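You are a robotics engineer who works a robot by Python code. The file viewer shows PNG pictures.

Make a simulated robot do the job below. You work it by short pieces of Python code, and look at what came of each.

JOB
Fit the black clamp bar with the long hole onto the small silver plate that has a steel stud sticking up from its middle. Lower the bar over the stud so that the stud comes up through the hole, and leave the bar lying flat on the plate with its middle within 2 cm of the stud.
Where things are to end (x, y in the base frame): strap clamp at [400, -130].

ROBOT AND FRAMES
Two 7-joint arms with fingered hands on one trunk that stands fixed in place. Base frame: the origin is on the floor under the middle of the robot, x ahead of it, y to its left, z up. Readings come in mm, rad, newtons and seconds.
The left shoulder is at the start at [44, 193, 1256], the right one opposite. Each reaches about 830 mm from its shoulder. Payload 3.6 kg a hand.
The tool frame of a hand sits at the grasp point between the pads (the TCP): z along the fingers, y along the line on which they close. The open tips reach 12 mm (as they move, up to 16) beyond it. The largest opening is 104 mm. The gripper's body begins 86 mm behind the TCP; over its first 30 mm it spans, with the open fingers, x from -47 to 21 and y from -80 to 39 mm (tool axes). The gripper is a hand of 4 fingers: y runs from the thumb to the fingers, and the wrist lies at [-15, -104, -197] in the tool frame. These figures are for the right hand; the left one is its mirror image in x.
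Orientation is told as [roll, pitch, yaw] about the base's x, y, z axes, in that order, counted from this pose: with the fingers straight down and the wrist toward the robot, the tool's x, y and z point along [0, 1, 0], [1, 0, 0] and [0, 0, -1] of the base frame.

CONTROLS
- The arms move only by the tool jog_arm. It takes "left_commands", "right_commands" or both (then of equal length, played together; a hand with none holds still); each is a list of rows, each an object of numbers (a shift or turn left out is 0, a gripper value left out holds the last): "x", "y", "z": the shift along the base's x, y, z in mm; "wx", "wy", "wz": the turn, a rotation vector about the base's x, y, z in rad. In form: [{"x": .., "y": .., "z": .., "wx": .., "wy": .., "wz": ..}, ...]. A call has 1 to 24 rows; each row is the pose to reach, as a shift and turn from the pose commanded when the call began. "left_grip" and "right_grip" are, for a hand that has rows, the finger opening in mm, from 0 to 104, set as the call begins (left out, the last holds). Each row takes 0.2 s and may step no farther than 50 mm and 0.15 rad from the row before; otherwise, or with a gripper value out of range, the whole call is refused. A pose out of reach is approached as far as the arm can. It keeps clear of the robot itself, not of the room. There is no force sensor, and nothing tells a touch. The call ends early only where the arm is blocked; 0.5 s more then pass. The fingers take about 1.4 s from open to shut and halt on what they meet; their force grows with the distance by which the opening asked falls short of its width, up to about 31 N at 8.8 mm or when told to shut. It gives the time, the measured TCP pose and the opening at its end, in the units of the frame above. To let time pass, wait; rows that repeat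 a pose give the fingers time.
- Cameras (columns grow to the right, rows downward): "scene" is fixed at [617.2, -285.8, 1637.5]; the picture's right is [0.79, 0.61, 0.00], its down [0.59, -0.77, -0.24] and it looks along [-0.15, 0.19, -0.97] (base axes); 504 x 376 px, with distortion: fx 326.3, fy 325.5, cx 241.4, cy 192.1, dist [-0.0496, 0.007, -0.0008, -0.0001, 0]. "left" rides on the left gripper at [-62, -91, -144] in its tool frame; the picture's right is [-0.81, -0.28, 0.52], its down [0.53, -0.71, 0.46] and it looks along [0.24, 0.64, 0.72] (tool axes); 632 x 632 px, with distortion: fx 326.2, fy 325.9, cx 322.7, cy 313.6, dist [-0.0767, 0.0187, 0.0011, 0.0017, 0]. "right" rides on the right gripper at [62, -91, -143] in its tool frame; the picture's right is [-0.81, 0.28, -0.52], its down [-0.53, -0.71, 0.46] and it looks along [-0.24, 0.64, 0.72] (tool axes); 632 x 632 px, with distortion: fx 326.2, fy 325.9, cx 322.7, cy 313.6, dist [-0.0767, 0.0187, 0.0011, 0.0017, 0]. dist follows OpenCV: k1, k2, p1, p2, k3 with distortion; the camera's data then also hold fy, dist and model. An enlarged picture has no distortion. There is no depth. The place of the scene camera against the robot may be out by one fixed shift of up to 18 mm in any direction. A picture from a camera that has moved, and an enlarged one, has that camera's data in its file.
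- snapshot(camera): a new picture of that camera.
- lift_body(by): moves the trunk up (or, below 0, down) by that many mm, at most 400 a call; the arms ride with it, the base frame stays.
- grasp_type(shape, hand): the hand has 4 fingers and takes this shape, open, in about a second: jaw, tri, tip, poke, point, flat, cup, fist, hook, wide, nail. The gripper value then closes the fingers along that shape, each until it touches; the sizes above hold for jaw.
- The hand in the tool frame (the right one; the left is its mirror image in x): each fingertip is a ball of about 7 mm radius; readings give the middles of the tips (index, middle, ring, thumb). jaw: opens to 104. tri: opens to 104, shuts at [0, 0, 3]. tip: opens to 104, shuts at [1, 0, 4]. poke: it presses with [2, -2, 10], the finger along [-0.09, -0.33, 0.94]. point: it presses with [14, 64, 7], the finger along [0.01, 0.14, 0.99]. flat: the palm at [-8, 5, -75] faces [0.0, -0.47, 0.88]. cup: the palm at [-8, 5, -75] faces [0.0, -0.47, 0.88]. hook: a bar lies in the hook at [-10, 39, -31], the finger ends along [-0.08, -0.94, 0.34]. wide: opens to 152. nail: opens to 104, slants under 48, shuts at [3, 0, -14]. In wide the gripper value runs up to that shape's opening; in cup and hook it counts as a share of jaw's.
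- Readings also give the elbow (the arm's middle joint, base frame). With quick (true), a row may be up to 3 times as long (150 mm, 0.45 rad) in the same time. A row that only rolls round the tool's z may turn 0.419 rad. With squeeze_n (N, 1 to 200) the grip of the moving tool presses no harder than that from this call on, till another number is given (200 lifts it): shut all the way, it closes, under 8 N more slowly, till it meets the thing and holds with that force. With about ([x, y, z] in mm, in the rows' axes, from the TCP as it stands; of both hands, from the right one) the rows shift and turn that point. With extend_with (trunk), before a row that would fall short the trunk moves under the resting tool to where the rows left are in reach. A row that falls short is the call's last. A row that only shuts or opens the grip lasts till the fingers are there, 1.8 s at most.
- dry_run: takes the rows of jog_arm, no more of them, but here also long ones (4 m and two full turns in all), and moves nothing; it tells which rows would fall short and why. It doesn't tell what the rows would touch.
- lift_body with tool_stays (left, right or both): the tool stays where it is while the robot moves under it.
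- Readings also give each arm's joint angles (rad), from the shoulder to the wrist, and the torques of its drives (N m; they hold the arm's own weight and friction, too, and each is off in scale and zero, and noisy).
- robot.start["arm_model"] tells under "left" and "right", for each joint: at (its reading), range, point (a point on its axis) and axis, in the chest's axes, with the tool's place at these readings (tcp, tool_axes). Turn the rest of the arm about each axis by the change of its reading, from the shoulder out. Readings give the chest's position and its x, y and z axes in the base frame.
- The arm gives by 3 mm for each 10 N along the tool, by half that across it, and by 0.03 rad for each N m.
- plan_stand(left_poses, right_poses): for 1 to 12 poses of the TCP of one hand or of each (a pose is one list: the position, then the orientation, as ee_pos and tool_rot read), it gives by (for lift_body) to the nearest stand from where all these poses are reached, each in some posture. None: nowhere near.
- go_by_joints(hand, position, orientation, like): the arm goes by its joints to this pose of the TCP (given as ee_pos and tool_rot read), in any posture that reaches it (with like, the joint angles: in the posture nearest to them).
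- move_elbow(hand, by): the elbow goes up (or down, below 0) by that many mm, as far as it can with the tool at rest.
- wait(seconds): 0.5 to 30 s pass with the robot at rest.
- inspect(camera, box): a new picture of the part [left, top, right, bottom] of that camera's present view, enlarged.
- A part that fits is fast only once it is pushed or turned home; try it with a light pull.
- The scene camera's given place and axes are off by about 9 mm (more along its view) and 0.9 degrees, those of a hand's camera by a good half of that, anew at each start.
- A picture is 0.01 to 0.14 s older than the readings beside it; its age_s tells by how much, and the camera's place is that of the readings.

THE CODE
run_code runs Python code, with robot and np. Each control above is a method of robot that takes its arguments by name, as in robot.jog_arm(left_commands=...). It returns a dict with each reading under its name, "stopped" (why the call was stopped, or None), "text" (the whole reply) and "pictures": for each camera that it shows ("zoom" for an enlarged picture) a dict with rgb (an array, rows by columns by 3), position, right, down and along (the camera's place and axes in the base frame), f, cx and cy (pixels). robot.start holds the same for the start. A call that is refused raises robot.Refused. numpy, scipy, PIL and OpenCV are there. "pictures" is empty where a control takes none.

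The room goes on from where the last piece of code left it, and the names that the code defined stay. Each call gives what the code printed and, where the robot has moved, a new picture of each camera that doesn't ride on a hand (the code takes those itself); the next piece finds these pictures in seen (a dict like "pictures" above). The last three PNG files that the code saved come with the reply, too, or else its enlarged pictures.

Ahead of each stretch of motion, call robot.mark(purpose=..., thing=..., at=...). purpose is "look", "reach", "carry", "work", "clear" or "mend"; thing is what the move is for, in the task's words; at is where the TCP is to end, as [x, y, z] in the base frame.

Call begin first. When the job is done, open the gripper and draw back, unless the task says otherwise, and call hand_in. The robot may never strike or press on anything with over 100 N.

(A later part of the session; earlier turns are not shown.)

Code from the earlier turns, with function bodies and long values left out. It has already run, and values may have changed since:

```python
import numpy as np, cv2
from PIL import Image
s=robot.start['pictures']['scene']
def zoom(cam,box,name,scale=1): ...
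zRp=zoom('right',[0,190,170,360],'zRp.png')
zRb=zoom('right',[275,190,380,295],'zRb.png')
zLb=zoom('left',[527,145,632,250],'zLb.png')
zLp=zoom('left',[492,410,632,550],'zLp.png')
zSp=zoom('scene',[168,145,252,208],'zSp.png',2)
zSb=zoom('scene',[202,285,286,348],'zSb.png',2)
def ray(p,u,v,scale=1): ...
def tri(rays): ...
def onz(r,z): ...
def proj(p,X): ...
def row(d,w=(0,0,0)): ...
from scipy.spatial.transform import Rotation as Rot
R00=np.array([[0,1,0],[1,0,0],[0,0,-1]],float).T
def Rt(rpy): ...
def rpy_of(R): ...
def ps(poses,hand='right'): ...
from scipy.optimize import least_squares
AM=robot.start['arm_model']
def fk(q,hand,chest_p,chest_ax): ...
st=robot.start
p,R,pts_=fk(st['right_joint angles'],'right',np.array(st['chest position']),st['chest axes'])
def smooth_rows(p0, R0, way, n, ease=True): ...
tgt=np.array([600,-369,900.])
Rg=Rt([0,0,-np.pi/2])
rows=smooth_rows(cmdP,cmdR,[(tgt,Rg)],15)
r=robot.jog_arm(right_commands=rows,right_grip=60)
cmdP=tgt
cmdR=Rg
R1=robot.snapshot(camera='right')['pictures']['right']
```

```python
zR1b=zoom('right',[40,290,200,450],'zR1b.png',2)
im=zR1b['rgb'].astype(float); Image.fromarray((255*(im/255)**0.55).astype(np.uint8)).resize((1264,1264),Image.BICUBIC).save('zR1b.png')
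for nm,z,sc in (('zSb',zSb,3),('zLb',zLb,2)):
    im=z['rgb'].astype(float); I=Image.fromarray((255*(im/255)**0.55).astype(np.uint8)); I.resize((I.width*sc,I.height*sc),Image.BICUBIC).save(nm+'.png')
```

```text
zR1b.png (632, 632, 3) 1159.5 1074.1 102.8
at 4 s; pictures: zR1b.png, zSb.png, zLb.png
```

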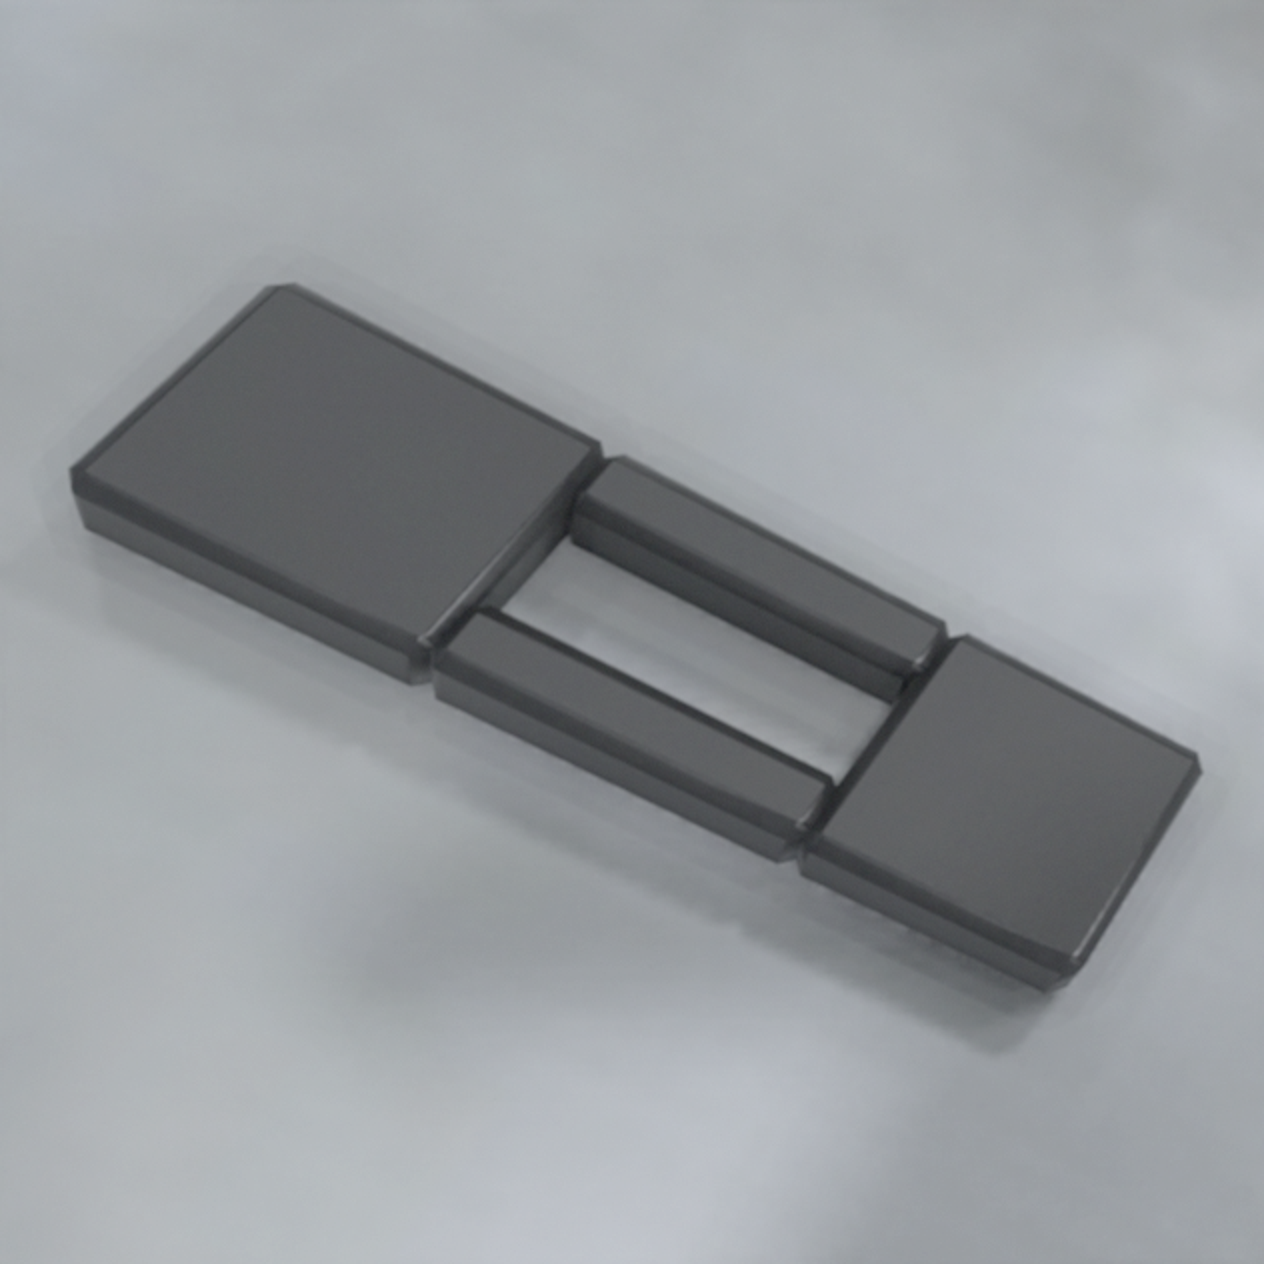

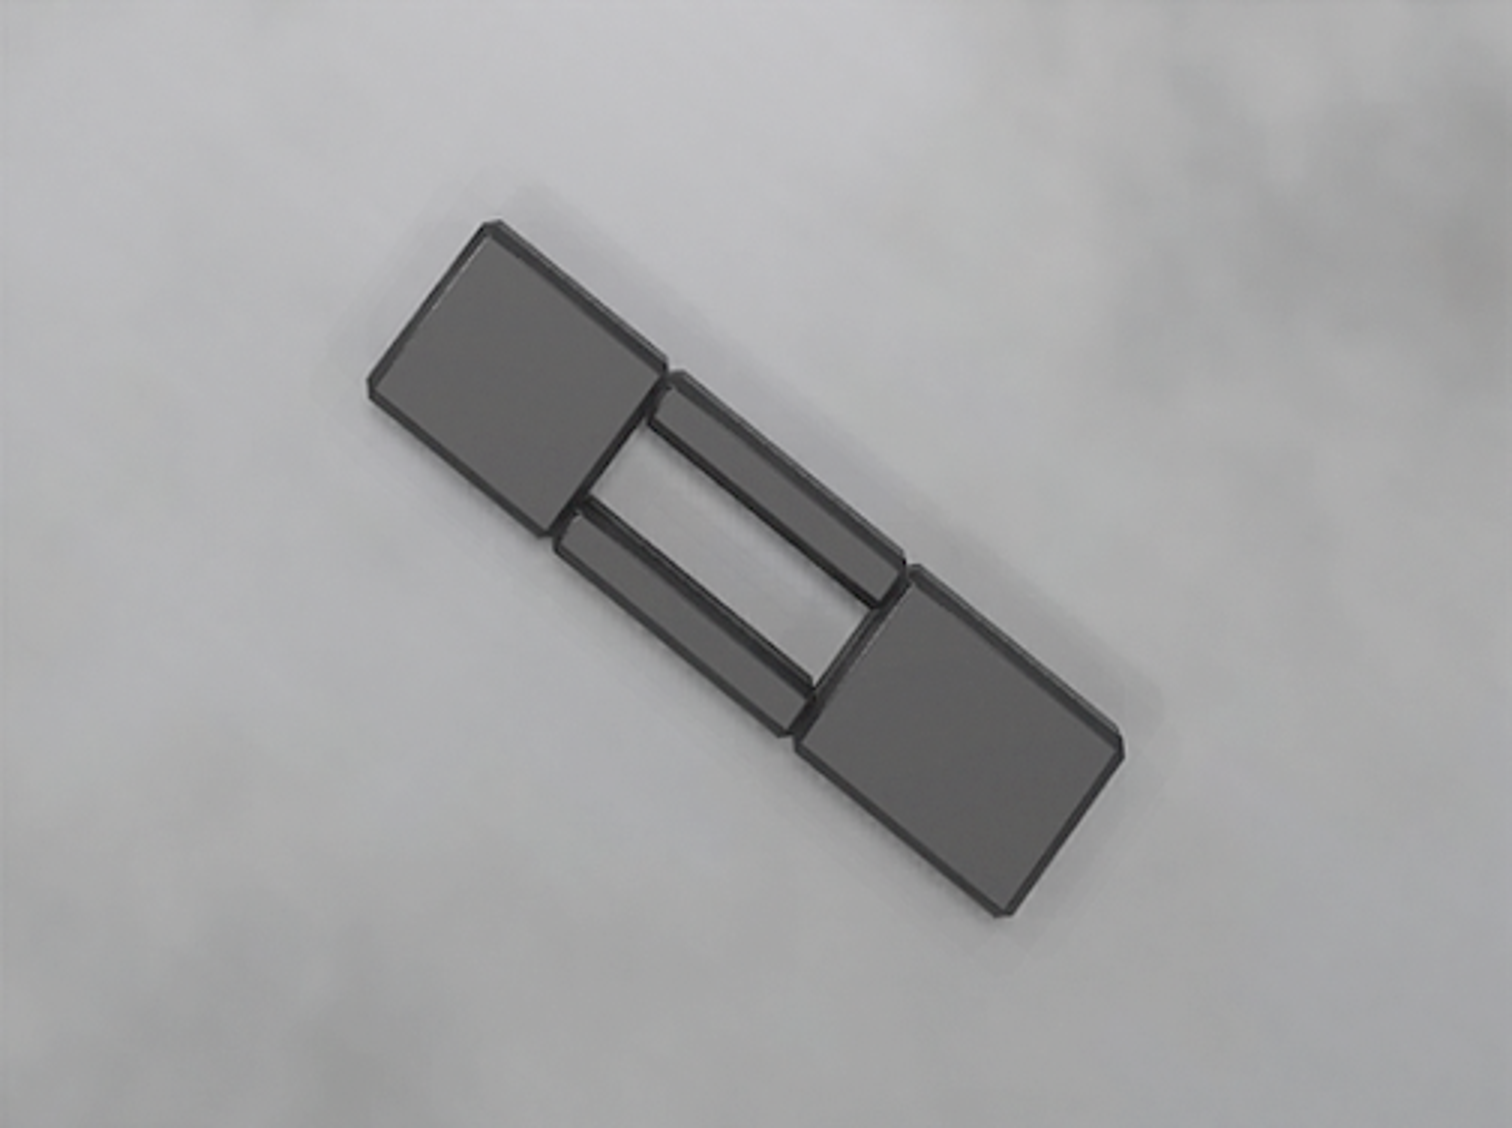

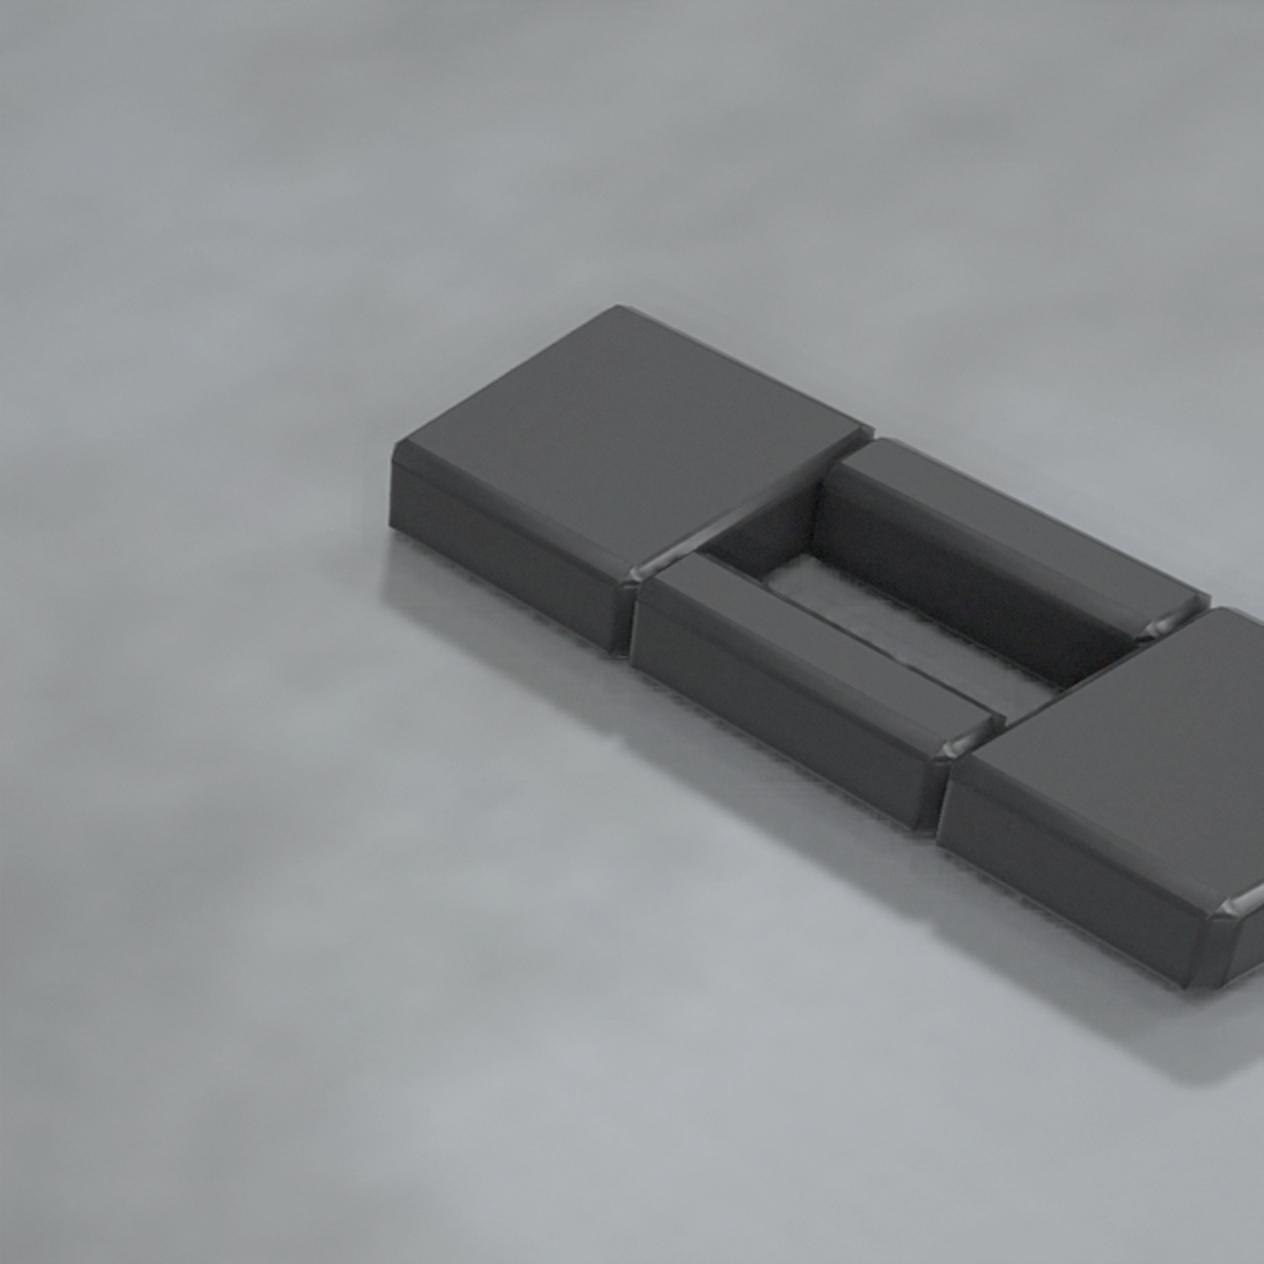

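```python
def bar_pt(name,g):
    L,W,H,b,xa,xb,w=g
    xs={'F':L/2-b,'f':xb+b,'g':xb-b,'m':xa+b,'n':xa-b,'N':-L/2+b}
    ys={'L':W/2-b,'l':w/2+b,'r':-w/2-b,'R':-W/2+b}
    ys2={'L':W/2,'l':w/2,'r':-w/2,'R':-W/2}
    if len(name)==2: return np.array([xs[name[0]],ys[name[1]],H])
    return np.array([xs[name[0]],ys2[name[1]],b if name[2]=='b' else H-b])
def plate_pt(name,g):
    Lp,Wp,Hp,a,c,Hs=g
    if name=='stud': return np.array([0,0,Hp+Hs])
    sx=1 if name[1]=='f' else -1; sy=1 if name[2]=='l' else -1
    if name[0]=='h': return np.array([sx*a,sy*c,Hp])
    return np.array([sx*Lp/2,sy*Wp/2,Hp if name[0]=='c' else 0])
OBS=[] # (cam, view id, picture, object, name, u, v, sigma)
def add(cam,vid,pic,obj,d,scale=1,sig=1.0):
    for k,(u,v) in d.items(): OBS.append((cam,vid,pic,obj,k,(u+.5)/scale-.5,(v+.5)/scale-.5,sig))
add('right','R1',zR1b,'bar',dict(FR=(283,289),FL=(84,470),fR=(588,446),fL=(421,637),gR=(618,462),gr=(586,492),mR=(935,628),mr=(911,661),gl=(480,613),gL=(447,648),ml=(824,781),mL=(796,820),nR=(962,643),nL=(820,833),NR=(1189,762),NL=(1070,955),FLb=(85,527),fLb=(412,685),gLb=(436,697),mLb=(778,862),nLb=(803,873),NLb=(1045,991),grb=(574,543),mrb=(893,703)),2,1.2)
add('left','L0',zLb,'bar',dict(FR=(617,307),FL=(410,440),fR=(862,427),fL=(634,568),gR=(882,441),gr=(843,462),mR=(1197,597),mr=(1152,622),gl=(697,553),gL=(655,577),ml=(992,714),mL=(947,741),nR=(1220,610),nL=(970,757),NL=(1227,900),FLb=(390,525),fLb=(611,653),gLb=(632,665),mLb=(916,828),nLb=(938,843),NLb=(1187,987)),2,1.2)
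add('scene','S',zSb,'bar',dict(NL=(491,235),NR=(375,385),nL=(659,377),nR=(544,527),mL=(675,388),ml=(655,414),gL=(897,573),gl=(877,600),mr=(580,513),mR=(559,541),gr=(803,700),gR=(782,727),fL=(914,587),fR=(801,741),FL=(1116,756),FR=(1002,909)),3,0.8)
add('right','R0',zRb,'bar',dict(FL=(335,166),FR=(399,212),NL=(231,369),NR=(309,419)),1,2)
add('scene','S',zSp,'plate',dict(hfl=(721,393),hfr=(583,596),hnl=(412.5,203),hnr=(272,401),cfl=(806,378),cfr=(603,682),cnl=(397,124),cnr=(188,422),bnr=(205,453),bfr=(609,707),stud=(488,369)),2,0.8)
add('right','R0',zRp,'plate',dict(hfl=(352.5,145),hfr=(525.5,235),hnl=(155,320),hnr=(367.5,415),cfl=(336,97),cfr=(587,232),cnl=(58,332),cnr=(388,473),bnr=(387,512),bfr=(577,274),bnl=(78,381),stud=(358,227)),1,1)
add('left','L0',zLp,'plate',dict(hfl=(265.5,324),hfr=(514,190.5),cfl=(158,292),cfr=(513,94),stud=(609,479)),1,1)
def camfix(pic,e,e2=None):
    Rc=np.array([pic['right'],pic['down'],pic['along']],float).T
    U,_,Vt=np.linalg.svd(Rc);Rc=U@Vt
    if e2 is not None: e=e+e2
    q=dict(pic); q['position']=np.array(pic['position'])+Rc@e[:3]
    Rn=Rc@Rot.from_rotvec(e[3:]/1000).as_matrix()
    q['right'],q['down'],q['along']=Rn.T
    return q
def Rz(a): return Rot.from_euler('z',a).as_matrix()
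P0=dict(scene=np.zeros(6),left=np.zeros(6),right=np.zeros(6),zt=np.array([712.]),bar=np.array([697,-369,0.]),plate=np.array([395,-133,0.09]),bg=np.array([122,32,12,1.5,-27,18,15.]),pg=np.array([120,90,20,45,30,24.]))
PRI=dict(scene=np.array([10,10,12,10,10,10.]),left=np.array([3,3,3.5,5.5,5.5,5.5]),right=np.array([3,3,3.5,5.5,5.5,5.5]))
EXTRA=[]
def world(P,obj,k):
    if obj=='bar': return np.r_[P['bar'][:2],P['zt']]+Rz(P['bar'][2])@bar_pt(k,P['bg'])
    if obj=='plate': return np.r_[P['plate'][:2],P['zt']]+Rz(P['plate'][2])@plate_pt(k,P['pg'])
    return WORLD[obj](P,k)
WORLD={}
def solve(verbose=True):
    global P0
    for o in OBS:
        if o[0]!='scene' and 'v'+o[1] not in P0: P0['v'+o[1]]=np.zeros(6); PRI['v'+o[1]]=np.array([.4,.4,.4,1,1,1.])
    keys=list(P0); sz=[len(P0[k]) for k in keys]; idx=np.r_[0,np.cumsum(sz)]
    un=lambda x:{k:x[idx[i]:idx[i+1]] for i,k in enumerate(keys)}
    def res(x):
        P=un(x); out=[]; cache={}
        for cam,vid,pic,obj,k,u,v,sg in OBS:
            if id(pic) not in cache: cache[id(pic)]=camfix(pic,P[cam],P.get('v'+vid))
            out+=list((proj(cache[id(pic)],world(P,obj,k))-[u,v])/sg)
        for k in PRI: out+=list(P[k]/PRI[k])
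        for f in EXTRA: out+=list(f(P))
        return np.array(out)
    sol=least_squares(res,np.concatenate([P0[k] for k in keys]),loss='soft_l1',f_scale=2,x_scale='jac')
    P0=un(sol.x); sd=un(np.sqrt(np.diag(np.linalg.pinv(sol.jac.T@sol.jac))))
    if verbose:
        with np.printoptions(precision=3):
            for k in keys: print(k,P0[k],'+-',sd[k])
        rr=sol.fun[:2*len(OBS)].reshape(-1,2); print('rms',np.sqrt((rr**2).mean()))
        for o,e in zip(OBS,rr):
            if np.linalg.norm(e)>2.5: print('  off',o[1],o[3],o[4],e)
    return sol
sol=solve()
```

```text
scene [10.02  11.333  0.781 -1.562  3.758 -5.385] +- [4.83  4.622 3.712 4.659 5.041 3.604]
left [-0.211 -2.083  0.942  6.618 -5.025 -6.422] +- [2.332 2.138 2.144 2.918 3.139 3.352]
right [ 0.307  1.507 -0.481  3.021  1.537  4.742] +- [2.073 1.784 2.029 2.74  2.391 3.39 ]
zt [705.328] +- [3.375]
bar [ 709.781 -372.912   -0.   ] +- [1.723 1.297 0.004]
plate [ 399.295 -133.761    0.096] +- [1.399 2.113 0.004]
bg [123.318  31.235  15.178   1.648 -25.597  20.405  14.612] +- [0.789 0.228 0.208 0.047 0.195 0.161 0.201]
pg [119.822  89.863  28.606  45.012  30.085  24.683] +- [0.709 0.535 0.423 0.279 0.197 0.563]
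vR1 [-0.008  0.047  0.056 -0.175  0.14   0.304] +- [0.396 0.396 0.394 0.984 0.991 0.964]
vL0 [-0.004 -0.035  0.012  0.188 -0.152 -0.184] +- [0.399 0.399 0.398 0.998 0.995 0.998]
vR0 [ 0.013 -0.021 -0.063  0.273 -0.09  -0.157] +- [0.394 0.396 0.395 0.979 0.976 0.949]
rms 0.6051814799891972
at 4 s; pictures: none, as the robot has not moved
```

```python
for x in (690,700,705,710):
    print(x,ps([[x,-373,719,0,0,-np.pi/2]]),ps([[x,-373,719,0,0,-np.pi/2],[x,-373,790,0,0,-np.pi/2]]))
for yaw in (-85,-60,0,30,45,60,75,95):
    print(yaw,ps([[705,-373,719,0,0,-np.pi/2],[399,-134,748,0,0,np.radians(yaw)],[399,-134,790,0,0,np.radians(yaw)]]))
print(robot.dry_run(right_commands=[row(np.array([705,-373,790])-cmdP),row(np.array([705,-373,719])-cmdP)])['text'])
```

```text
690 by: -400.0 by: -400.0
700 by: -400.0 by: -400.0
705 by: -400.0 by: -400.0
710 by: -400.0 by: None
-85 by: None
-60 by: None
0 by: None
30 by: None
45 by: None
60 by: -400.0
75 by: -400.0
95 by: -400.0
right hand would fall short: row 1, 2 (row 1: the arm is stretched; short by 112.0 mm and 0.0 rad; the last pose is in reach with the trunk moved by -250.0 mm; with extend_with the robot looks for a place from which the rows are in reach)
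right fingertips at the last pose, as now bent (base frame): [[711.0, -410.0, 715.0], [694.0, -410.0, 716.0], [678.0, -411.0, 719.0], [705.0, -335.0, 716.0]]
at 4 s; pictures: scene
```

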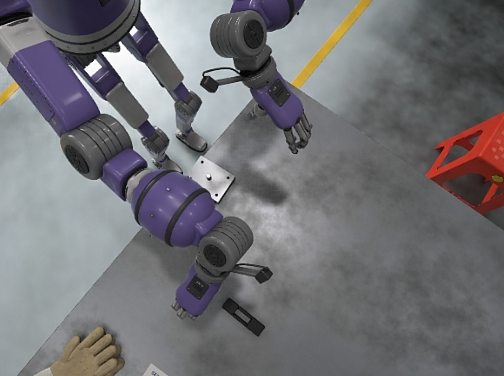

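```python
robot.mark(purpose='reach',thing='black clamp bar',at=[704,-373,719])
r=robot.lift_body(by=-360,tool_stays='both')
print(r['text']); st2=r
```

```text
clock: 5.2
left_ee_pos: [509.4, -17.6, 998.4]
left_tool_rot: [0.0, 0.0, 0.002]
left_gripper_width: 103.5
left_shape: jaw
left_fingertips: [[-6.1, 57.8, 2.8], [10.9, 58.2, 3.9], [28.0, 60.3, 0.1], [0.4, -58.9, 2.0]]
left_joint angles: [1.958, 0.384, -1.449, 1.929, 0.885, -1.642, 1.477]
left_joint torques: [14.69, -0.65, 5.18, -0.82, -0.38, 0.21, -0.18]
left_elbow: [365.1, 284.1, 1161.9]
right_ee_pos: [600.2, -367.6, 900.9]
right_tool_rot: [0.003, 0.004, -1.569]
right_gripper_width: 58.9
right_shape: jaw
right_fingertips: [[6.1, 36.6, 3.7], [-11.2, 36.2, 2.6], [-26.9, 38.1, -0.2], [-0.9, -37.9, 3.5]]
right_joint angles: [1.335, 0.374, -0.347, 1.194, -0.15, -1.972, 1.468]
right_joint torques: [16.1, 2.63, 2.61, 4.67, -0.66, 0.11, 0.05]
right_elbow: [306.3, -295.8, 1012.9]
right hand out of reach, approached as far as the arm can: row 1
trunk travel left (down, up): [-414.0, 122.0]
chest position: [49.5, -0.4, 1193.2]
chest axes: [[0.8924, 0.0, -0.4512], [0.0, 1.0, 0.0], [0.4512, 0.0, 0.8924]]
at 5 s; pictures: scene
```

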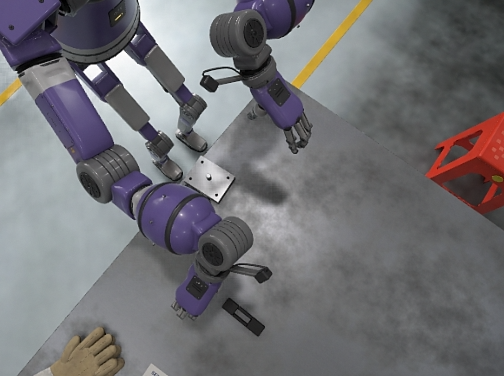

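```python
rng=np.array(AM['right']['range'])
def chest(st): return np.array(st['chest position'],float),np.array(st['chest axes'],float)
def ik(p,R,ch,q0,hand='right',elbow_z=None,w=3.0):
    rg=np.array(AM[hand]['range'])
    def f(q):
        pp,RR,pts=fk(q,hand,*ch)
        o=np.r_[pp-p,200*Rot.from_matrix(RR@R.T).as_rotvec(),w*(q-q0)*0.3]
        return o
    s_=least_squares(f,np.clip(q0,rg[:,0]+.021,rg[:,1]-.021),bounds=(rg[:,0]+.02,rg[:,1]-.02))
    return s_.x,np.linalg.norm(s_.fun[:6]),fk(s_.x,hand,*ch)[2][3]
q=np.array(st2['right_joint angles']); 
for e in (0.035,0.2,0.4,0.6,0.87,1.2):
    qq=q.copy();qq[3]=e;pp=fk(qq,'right',*chest(st2))[2];print(e,np.linalg.norm(pp[5]-pp[1]))
p,R,pp=fk(q,'right',*chest(st2));print(p,np.array(pp),R.T@(pp[5]-p))
# probe how far the shoulder comes forward at each trunk height
cmdP=np.array(st2['right_ee_pos'],float)
import re
for z in (719,790):
  for x in (620,640,660,680,700,710,720,730,740,750):
    t=robot.dry_run(right_commands=[row(np.array([x,-373,z])-cmdP)])['text']
    m=re.search(r'short by [\d.]+',t); m2=re.search(r'trunk moved by [-\d.]+',t)
    print(x,z,m and m.group(0),m2 and m2.group(0))
```

```text
0.035 600.9917075705871
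0.2 602.8958293271425
0.4 599.7150680576814
0.6 590.5517702388037
0.87 568.8637317394355
1.2 528.3815852044489
[ 599.9 -368.6  900.5] [[  67.3 -125.  1184.2]
 [  67.3 -193.  1184.2]
 [ 133.8 -227.2 1127.8]
 [ 309.2 -297.8 1014.7]
 [ 405.3 -296.4 1025.7]
 [ 584.6 -265.1 1098.1]
 [ 584.6 -297.9 1054. ]] [ -15.  -104.4 -197.1]
620 719 None None
640 719 short by 32.0 trunk moved by -150.0
660 719 short by 56.0 trunk moved by -200.0
680 719 short by 78.0 trunk moved by -250.0
700 719 short by 97.0 trunk moved by -300.0
710 719 short by 106.0 trunk moved by -200.0
720 719 short by 115.0 trunk moved by -250.0
730 719 short by 124.0 trunk moved by -250.0
740 719 short by 133.0 trunk moved by -300.0
750 719 short by 141.0 trunk moved by -350.0
620 790 None None
640 790 None None
660 790 short by 15.0 trunk moved by -150.0
680 790 short by 37.0 trunk moved by -100.0
700 790 short by 57.0 trunk moved by -150.0
710 790 short by 67.0 trunk moved by -200.0
720 790 short by 77.0 trunk moved by -200.0
730 790 short by 86.0 trunk moved by -250.0
740 790 short by 95.0 trunk moved by -300.0
750 790 short by 104.0 None
at 5 s; pictures: scene
```

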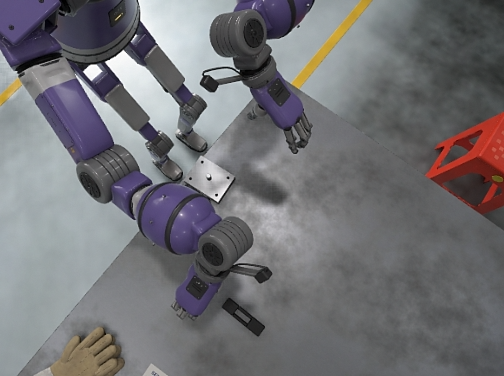

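```python
Rg=Rot.from_euler('y',-7,degrees=True).as_matrix()@Rt([0,0,-np.pi/2])
cmdP=np.array([600,-369,900.]);cmdR=Rt([0,0,-np.pi/2])
tgt=np.array([654,-373,785.])
print(ik(tgt,Rg,chest(st2),np.array(st2['right_joint angles'])))
rows=smooth_rows(cmdP,cmdR,[(tgt,Rg)],7)
t=robot.dry_run(right_commands=rows)['text'];print(t)
if 'every row is in reach' in t:
    robot.mark(purpose='reach',thing='black clamp bar',at=[704,-373,719])
    r=robot.jog_arm(right_commands=rows); print(r['text']); st3=r
    cmdP=tgt;cmdR=Rg
    R2=robot.snapshot(camera='right')['pictures']['right']
    Image.fromarray(R2['rgb']).resize((1264,1264),Image.BICUBIC).save('r.png')
```

```text
(array([ 1.4,  0.2, -0.4,  0.6, -0.2, -1.4,  1.7]), np.float64(0.015271115426980467), array([ 329.5, -258.5, 1025.5]))
max step 23.1 mm 0.022 rad
every row is in reach
right fingertips at the last pose, as now bent (base frame): [[660.0, -409.0, 782.0], [643.0, -409.0, 781.0], [627.0, -410.0, 782.0], [654.0, -334.0, 782.0]]
clock: 7.1
left_ee_pos: [510.2, -17.3, 996.0]
left_tool_rot: [0.0, 0.002, 0.002]
left_gripper_width: 103.5
left_shape: jaw
left_fingertips: [[-6.1, 57.8, 2.8], [10.9, 58.2, 3.9], [28.0, 60.3, 0.1], [0.4, -58.9, 2.0]]
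left_joint angles: [1.962, 0.384, -1.445, 1.929, 0.888, -1.644, 1.477]
left_joint torques: [15.83, -0.27, 5.61, -0.41, -0.29, 0.06, -0.22]
left_elbow: [367.8, 281.5, 1163.5]
right_ee_pos: [652.7, -372.7, 785.1]
right_tool_rot: [0.124, 0.001, -1.569]
right_gripper_width: 58.9
right_shape: jaw
right_fingertips: [[6.1, 36.6, 3.7], [-11.2, 36.2, 2.6], [-26.9, 38.1, -0.2], [-0.9, -37.9, 3.5]]
right_joint angles: [1.395, 0.251, -0.375, 0.648, -0.206, -1.44, 1.688]
right_joint torques: [17.47, 2.08, 1.34, 5.03, -0.77, 0.05, 0.05]
right_elbow: [328.0, -259.0, 1020.7]
right joints allow a turn about the tool's z of: [0.0, -2.269]
trunk travel left (down, up): [-414.0, 122.0]
chest position: [49.9, -0.3, 1190.9]
chest axes: [[0.8911, 0.0, -0.4538], [0.0, 1.0, 0.0], [0.4538, 0.0, 0.8911]]
at 7 s; pictures: scene, r.png
```

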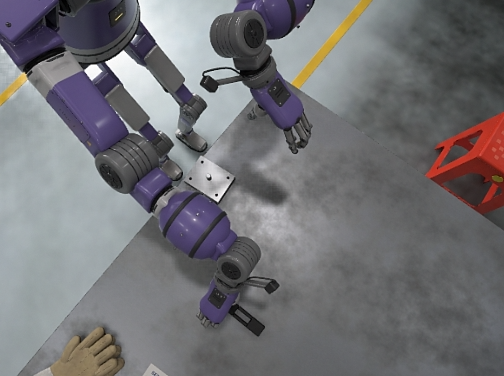

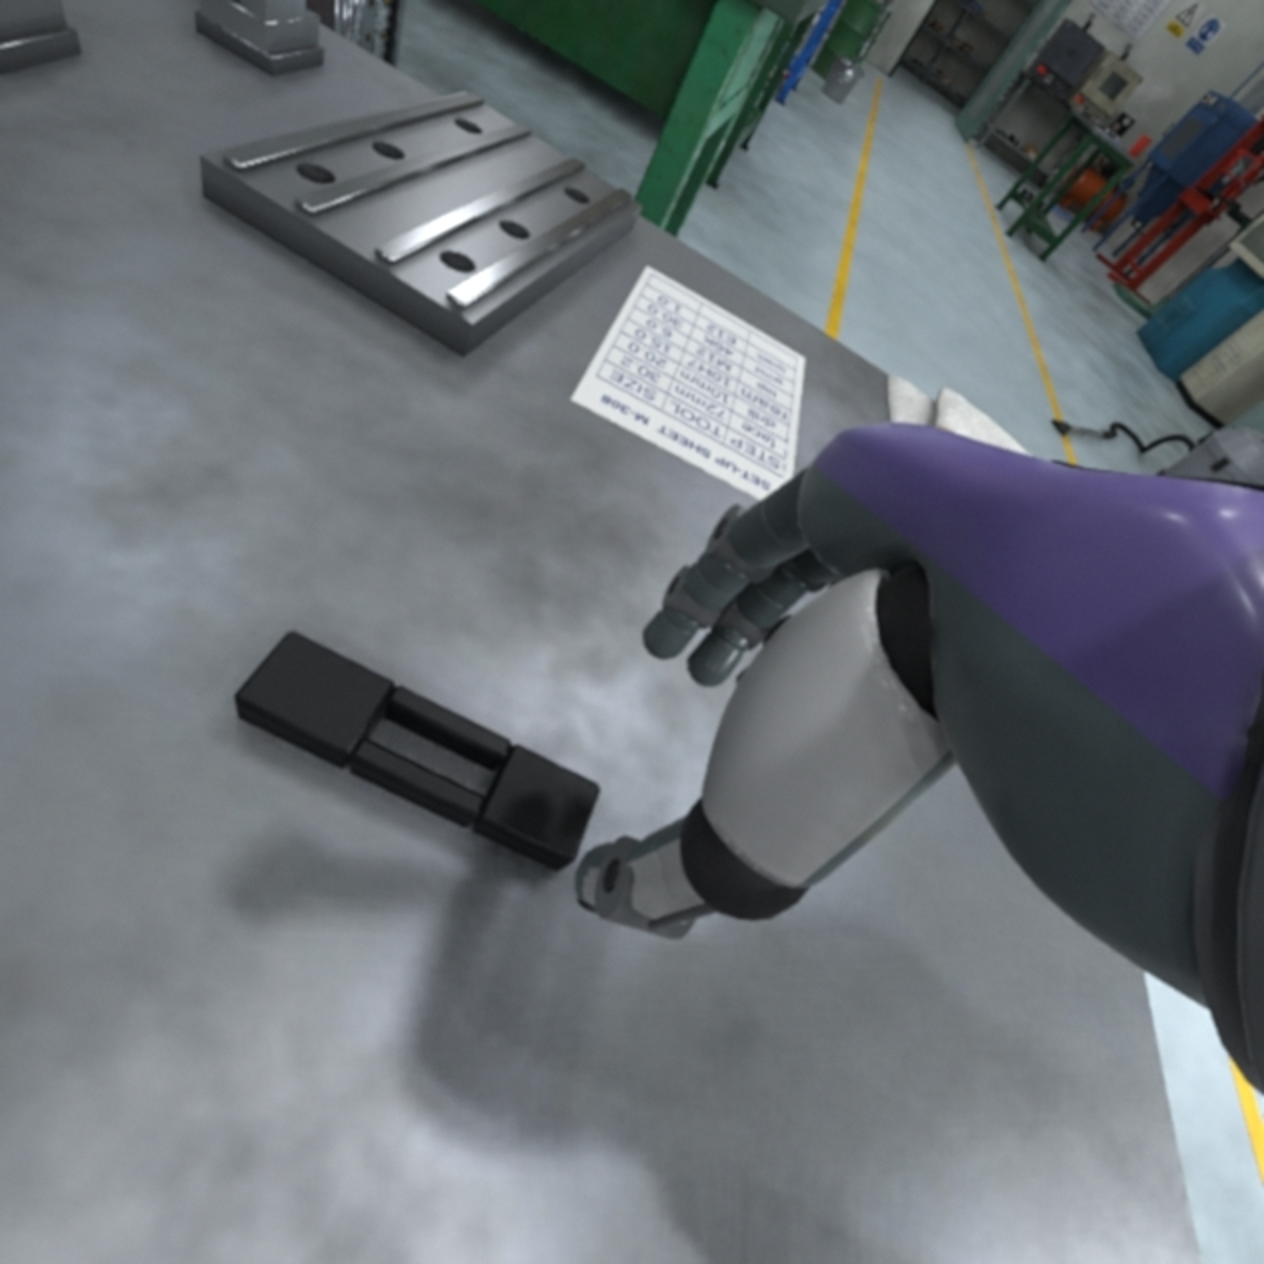

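```python
def gam(z,name,sc=2,g=0.55,marks=None):
    im=z['rgb'].astype(float); I=Image.fromarray((255*(im/255)**g).astype(np.uint8)); I=np.array(I.resize((I.width*sc,I.height*sc),Image.BICUBIC))
    if marks is not None:
        for u,v in marks: cv2.circle(I,(int(round((u+.5)*sc-.5)),int(round((v+.5)*sc-.5))),2,(255,0,0),-1)
    Image.fromarray(I).save(name)
zR2b=robot.inspect(camera='right',box=[110,275,310,475])['pictures']['zoom']
gam(zR2b,'zR2b.png')
names=['FR','FL','fR','fL','gR','gr','mR','mr','gl','gL','ml','mL','nR','nL','NR','NL','FLb','fLb','gLb','mLb','nLb','NLb','grb','mrb']
c=camfix(zR2b,P0['right'])
print({k:tuple(np.round(2*proj(c,world(P0,'bar',k))+.5).astype(int).tolist()) for k in names})
robot.mark(purpose='reach',thing='black clamp bar',at=[704,-373,719])
r=robot.lift_body(by=-140,tool_stays='both'); print(r['text']); st4=r
```

```text
{'FR': (244, 256), 'FL': (72, 450), 'fR': (560, 410), 'fL': (420, 613), 'gR': (586, 423), 'gr': (563, 458), 'mR': (921, 588), 'mr': (903, 623), 'gl': (475, 588), 'gL': (449, 627), 'ml': (836, 758), 'mL': (816, 799), 'nR': (946, 600), 'nL': (843, 811), 'NR': (1189, 719), 'NL': (1109, 936), 'FLb': (71, 518), 'fLb': (404, 672), 'gLb': (432, 685), 'mLb': (784, 848), 'nLb': (811, 860), 'NLb': (1066, 979), 'grb': (543, 519), 'mrb': (870, 676)}
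clock: 9.8
left_ee_pos: [509.1, -16.8, 997.6]
left_tool_rot: [0.0, 0.0, 0.002]
left_gripper_width: 103.5
left_shape: jaw
left_fingertips: [[-6.1, 57.8, 2.8], [10.9, 58.2, 3.9], [28.0, 60.3, 0.1], [0.4, -58.9, 2.0]]
left_joint angles: [2.3, 0.328, -1.201, 1.895, 1.127, -1.88, 1.403]
left_joint torques: [14.15, -0.3, 4.53, -1.77, -0.37, 0.28, -0.17]
left_elbow: [390.2, 268.9, 1091.1]
right_ee_pos: [654.2, -373.2, 786.7]
right_tool_rot: [0.124, 0.001, -1.571]
right_gripper_width: 58.9
right_shape: jaw
right_fingertips: [[6.1, 36.6, 3.7], [-11.2, 36.2, 2.6], [-26.9, 38.1, -0.2], [-0.9, -37.9, 3.5]]
right_joint angles: [1.529, 0.363, -0.325, 1.173, -0.171, -1.888, 1.503]
right_joint torques: [16.89, 2.18, 2.4, 4.78, -0.72, 0.21, 0.08]
right_elbow: [340.5, -295.6, 885.7]
trunk travel left (down, up): [-274.0, 262.0]
chest position: [75.4, -0.8, 1059.1]
chest axes: [[0.8144, 0.0, -0.5804], [0.0, 1.0, 0.0], [0.5804, 0.0, 0.8144]]
at 10 s; pictures: scene, zR2b.png
```

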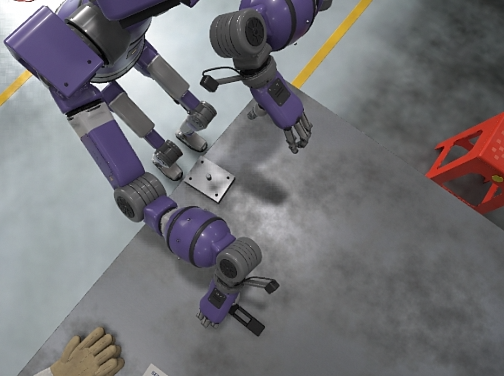

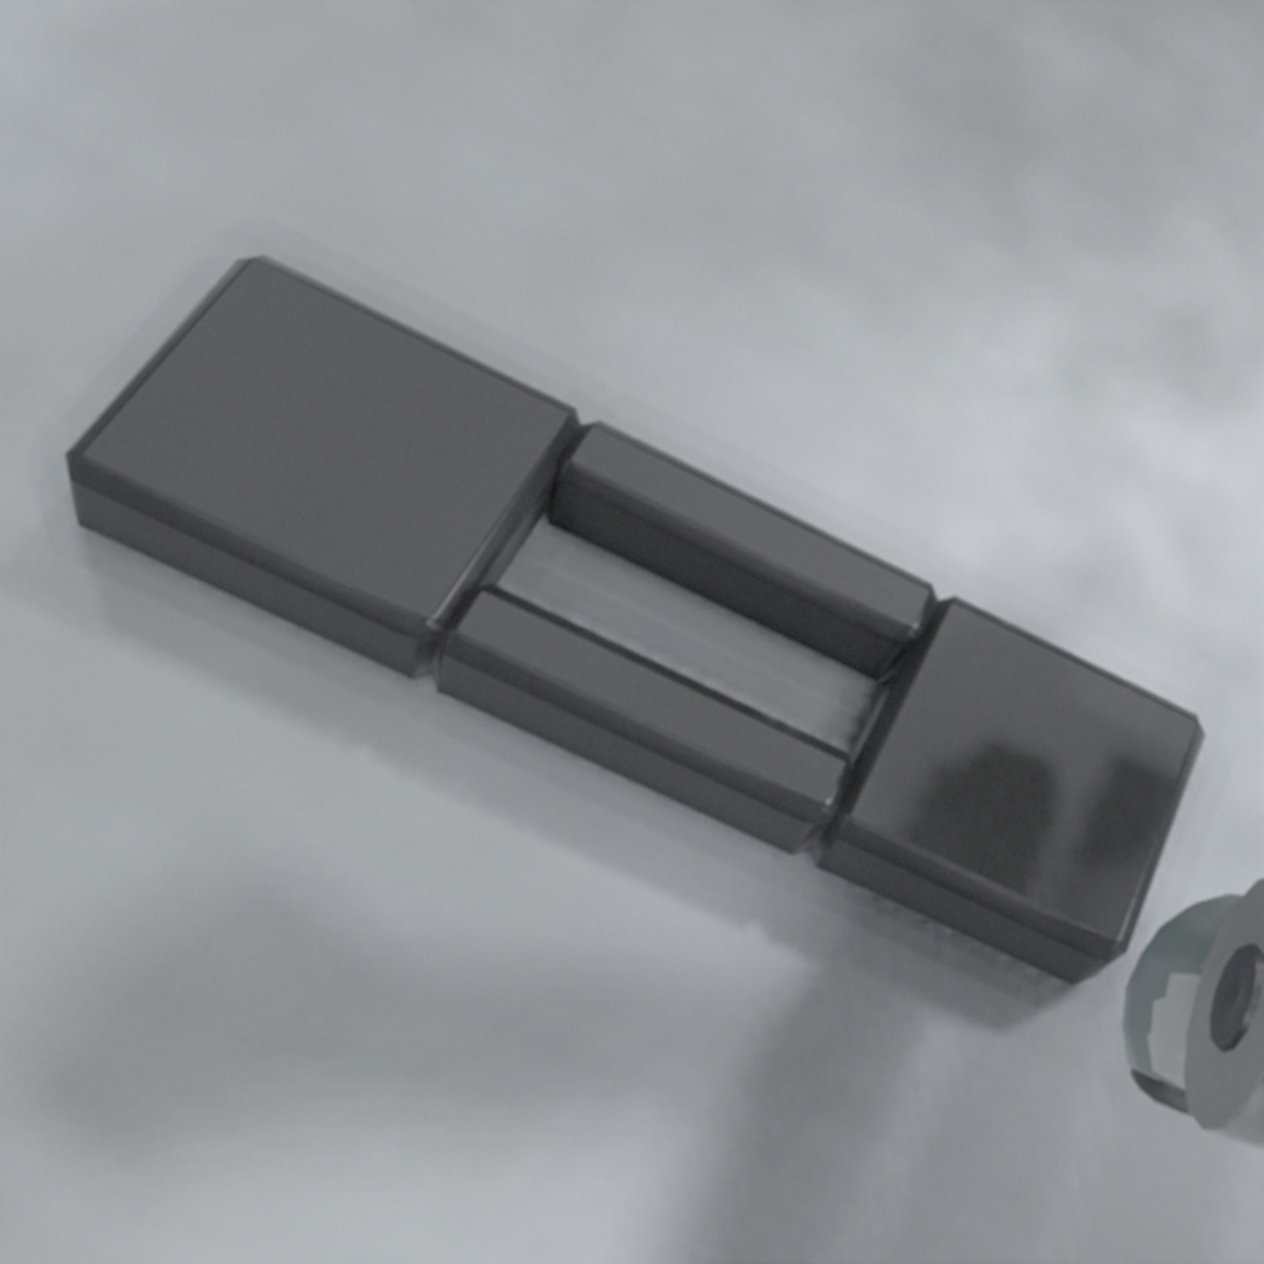

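```python
add('right','R2',zR2b,'bar',dict(FR=(252,262),FL=(81,455),fR=(568,413),fL=(428,617),gR=(594,427),gr=(571,461),mR=(928,591),mr=(910,625),gl=(483,592),gL=(456,631),ml=(843,762),mL=(823,803),nR=(953,603),nL=(850,815),NR=(1193,722),NL=(1115,939),FLb=(80,524),fLb=(413,677),gLb=(440,690),mLb=(792,853),nLb=(818,864),NLb=(1073,983),grb=(550,522),mrb=(878,679)),2,1.2)
sol=solve()
zf=robot.inspect(camera='right',box=[300,270,405,375])['pictures']['zoom']
Tp=np.array(st4['right_ee_pos']);TR=Rt(st4['right_tool_rot'])
c=camfix(zf,P0['right'])
tips=[Tp+TR@np.array(t) for t in st4['right_fingertips']]
I=np.array(Image.fromarray(zf['rgb']).resize((1264,1264),Image.BICUBIC))
for t in tips[:2]:
    u=2*proj(c,t)+.5; rad=2*7*zf['f']/((t-c['position'])@c['along']); print(u,rad)
    cv2.circle(I,(int(u[0]),int(u[1])),int(rad),(255,0,0),1)
Image.fromarray(I).save('zf.png')
```

```text
scene [10.114 11.713  2.083 -1.275  3.531 -5.156] +- [4.723 4.534 2.866 4.643 5.018 3.393]
left [ 0.151 -1.692  1.684  6.274 -4.545 -6.239] +- [1.918 1.895 2.068 2.784 3.037 3.203]
right [-0.408  1.803  0.136  2.667  1.791  4.565] +- [1.672 1.729 1.811 2.5   2.205 2.964]
zt [704.428] +- [2.699]
bar [ 709.465 -372.809   -0.   ] +- [1.191 1.112 0.004]
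plate [ 399.161 -133.711    0.096] +- [1.361 1.468 0.003]
bg [123.164  31.222  15.205   1.638 -25.577  20.391  14.675] +- [0.533 0.163 0.174 0.038 0.141 0.117 0.163]
pg [119.779  89.835  28.6    44.994  30.077  24.68 ] +- [0.486 0.363 0.388 0.201 0.147 0.544]
vR1 [ 0.15   0.185  0.159 -0.343  0.551  0.03 ] +- [0.358 0.353 0.371 0.918 0.936 0.893]
vL0 [ 0.003 -0.029  0.021  0.181 -0.139 -0.18 ] +- [0.398 0.398 0.399 0.997 0.994 0.997]
vR0 [ 0.016 -0.023 -0.067  0.286 -0.13  -0.148] +- [0.394 0.394 0.394 0.971 0.968 0.932]
vR2 [-0.176 -0.128 -0.088  0.141 -0.348  0.26 ] +- [0.369 0.358 0.366 0.953 0.964 0.909]
rms 0.5594501502492731
[370.6 598. ] 134.93035870715065
[644.8 766.2] 132.85884892905202
at 10 s; pictures: zf.png
```

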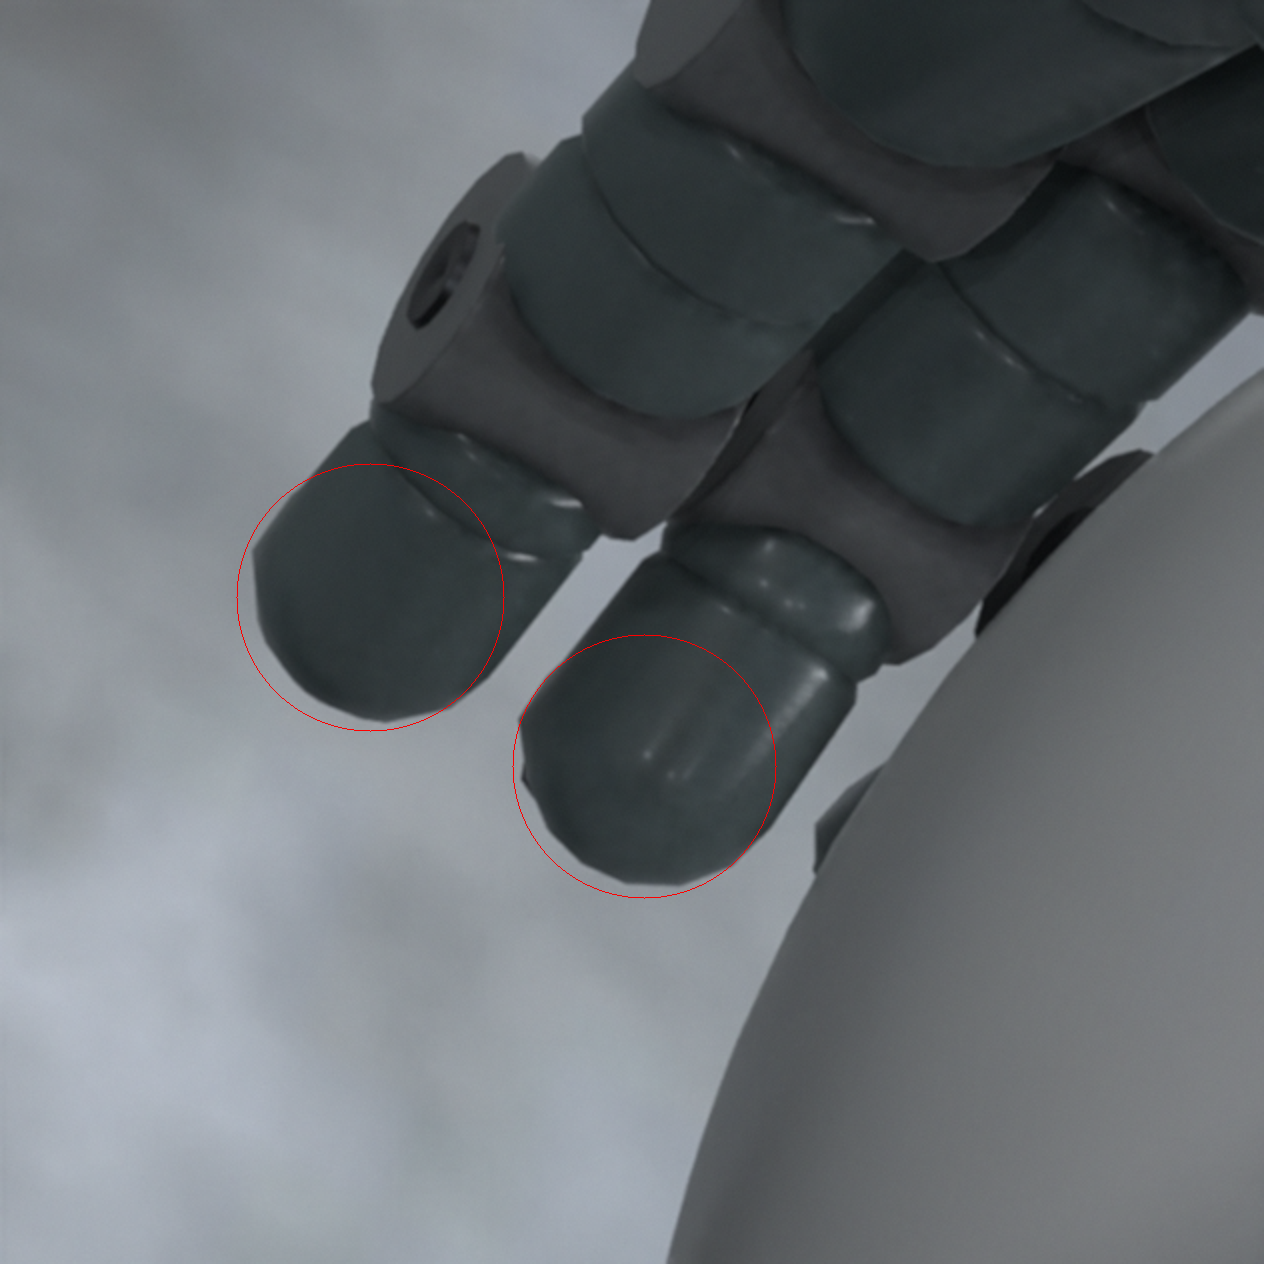

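```python
TIPS={'i':tips[0],'m':tips[1]}
WORLD['tip']=lambda P,k:TIPS[k]
zf_=dict(zf)
OBS[:]=[o for o in OBS if o[3]!='tip']
add('right','R3',zf,'tip',dict(i=(377,592),m=(650,760)),2,7)
sol=solve()
cmdP=np.array([654,-373,785.])
zt=float(P0['zt'][0])
G=np.array([P0['bar'][0]-6,P0['bar'][1],zt+12.8]); print('grasp',G)
rows=smooth_rows(cmdP,cmdR,[(G+[-14,0,30],Rg),(G,Rg)],7)
t=robot.dry_run(right_commands=rows)['text'];print(t)
print(ik(G,Rg,chest(st4),np.array(st4['right_joint angles'])))
if 'every row is in reach' in t and 714<G[2]<721:
    robot.mark(purpose='reach',thing='black clamp bar',at=G.round(0).tolist())
    r=robot.jog_arm(right_commands=rows,right_grip=52); print(r['text']); st5=r
    cmdP=G.copy()
    zG=robot.inspect(camera='right',box=[190,240,450,500])['pictures']['zoom']
    gam(zG,'zG.png')
```

```text
scene [10.219 11.696  2.217 -1.236  3.496 -5.331] +- [4.68  4.531 2.717 4.63  4.991 3.038]
left [ 0.199 -1.438  1.867  6.151 -4.687 -6.283] +- [1.846 1.5   1.689 2.562 2.944 3.068]
right [-0.652  2.122  0.302  2.889  1.65   4.563] +- [0.766 0.849 1.583 2.162 1.91  2.821]
zt [703.938] +- [1.171]
bar [ 709.548 -372.691    0.   ] +- [0.842 0.954 0.003]
plate [ 399.076 -133.554    0.096] +- [1.133 1.188 0.003]
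bg [123.216  31.235  15.21    1.639 -25.588  20.399  14.681] +- [0.448 0.147 0.172 0.038 0.126 0.108 0.159]
pg [119.833  89.874  28.607  45.015  30.09   24.687] +- [0.401 0.307 0.385 0.171 0.131 0.541]
vR1 [ 0.152  0.176  0.155 -0.327  0.548  0.035] +- [0.358 0.349 0.363 0.912 0.931 0.892]
vL0 [ 0.004 -0.025  0.024  0.178 -0.143 -0.181] +- [0.398 0.398 0.398 0.996 0.994 0.997]
vR0 [ 0.016 -0.032 -0.071  0.303 -0.13  -0.14 ] +- [0.385 0.392 0.394 0.969 0.943 0.93 ]
vR2 [-0.173 -0.122 -0.076  0.138 -0.34   0.244] +- [0.368 0.35  0.358 0.949 0.962 0.904]
vR3 [-0.008  0.017 -0.001 -0.022 -0.009  0.001] +- [0.385 0.38  0.4   0.987 0.991 1.   ]
rms 0.554351943330376
grasp [ 703.5 -372.7  716.7]
max step 15.2 mm 0.000 rad
every row is in reach
right fingertips at the last pose, as now bent (base frame): [[709.0, -409.0, 714.0], [692.0, -409.0, 713.0], [676.0, -410.0, 714.0], [703.0, -334.0, 715.0]]
(array([ 1.7,  0.2, -0.4,  0.5, -0.2, -1.5,  1.6]), np.float64(0.01988865519063043), array([ 376.1, -253.3,  930.3]))
clock: 11.6
left_ee_pos: [508.7, -18.9, 998.0]
left_tool_rot: [0.0, 0.0, 0.002]
left_gripper_width: 103.5
left_shape: jaw
left_fingertips: [[-6.1, 57.8, 2.8], [10.9, 58.2, 3.9], [28.0, 60.3, 0.1], [0.4, -58.9, 2.0]]
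left_joint angles: [2.299, 0.328, -1.203, 1.895, 1.127, -1.88, 1.403]
left_joint torques: [14.37, 0.15, 4.97, -1.91, -0.3, 0.21, -0.2]
left_elbow: [390.2, 268.9, 1091.1]
right_ee_pos: [702.2, -371.7, 718.8]
right_tool_rot: [0.124, -0.001, -1.569]
right_gripper_width: 51.3
right_shape: jaw
right_fingertips: [[5.5, 32.6, 4.5], [-11.1, 32.7, 3.6], [-26.8, 34.1, 0.9], [0.4, -34.1, 3.6]]
right_joint angles: [1.7, 0.23, -0.361, 0.567, -0.222, -1.497, 1.614]
right_joint torques: [19.01, 1.8, 1.27, 5.5, -0.67, 0.03, 0.02]
right_elbow: [374.4, -254.5, 927.1]
right joints allow a turn about the tool's z of: [0.0, -2.269]
trunk travel left (down, up): [-274.0, 262.0]
chest position: [75.3, -0.8, 1059.1]
chest axes: [[0.8145, 0.0, -0.5802], [0.0, 1.0, 0.0], [0.5802, 0.0, 0.8145]]
at 12 s; pictures: scene, zG.png
```

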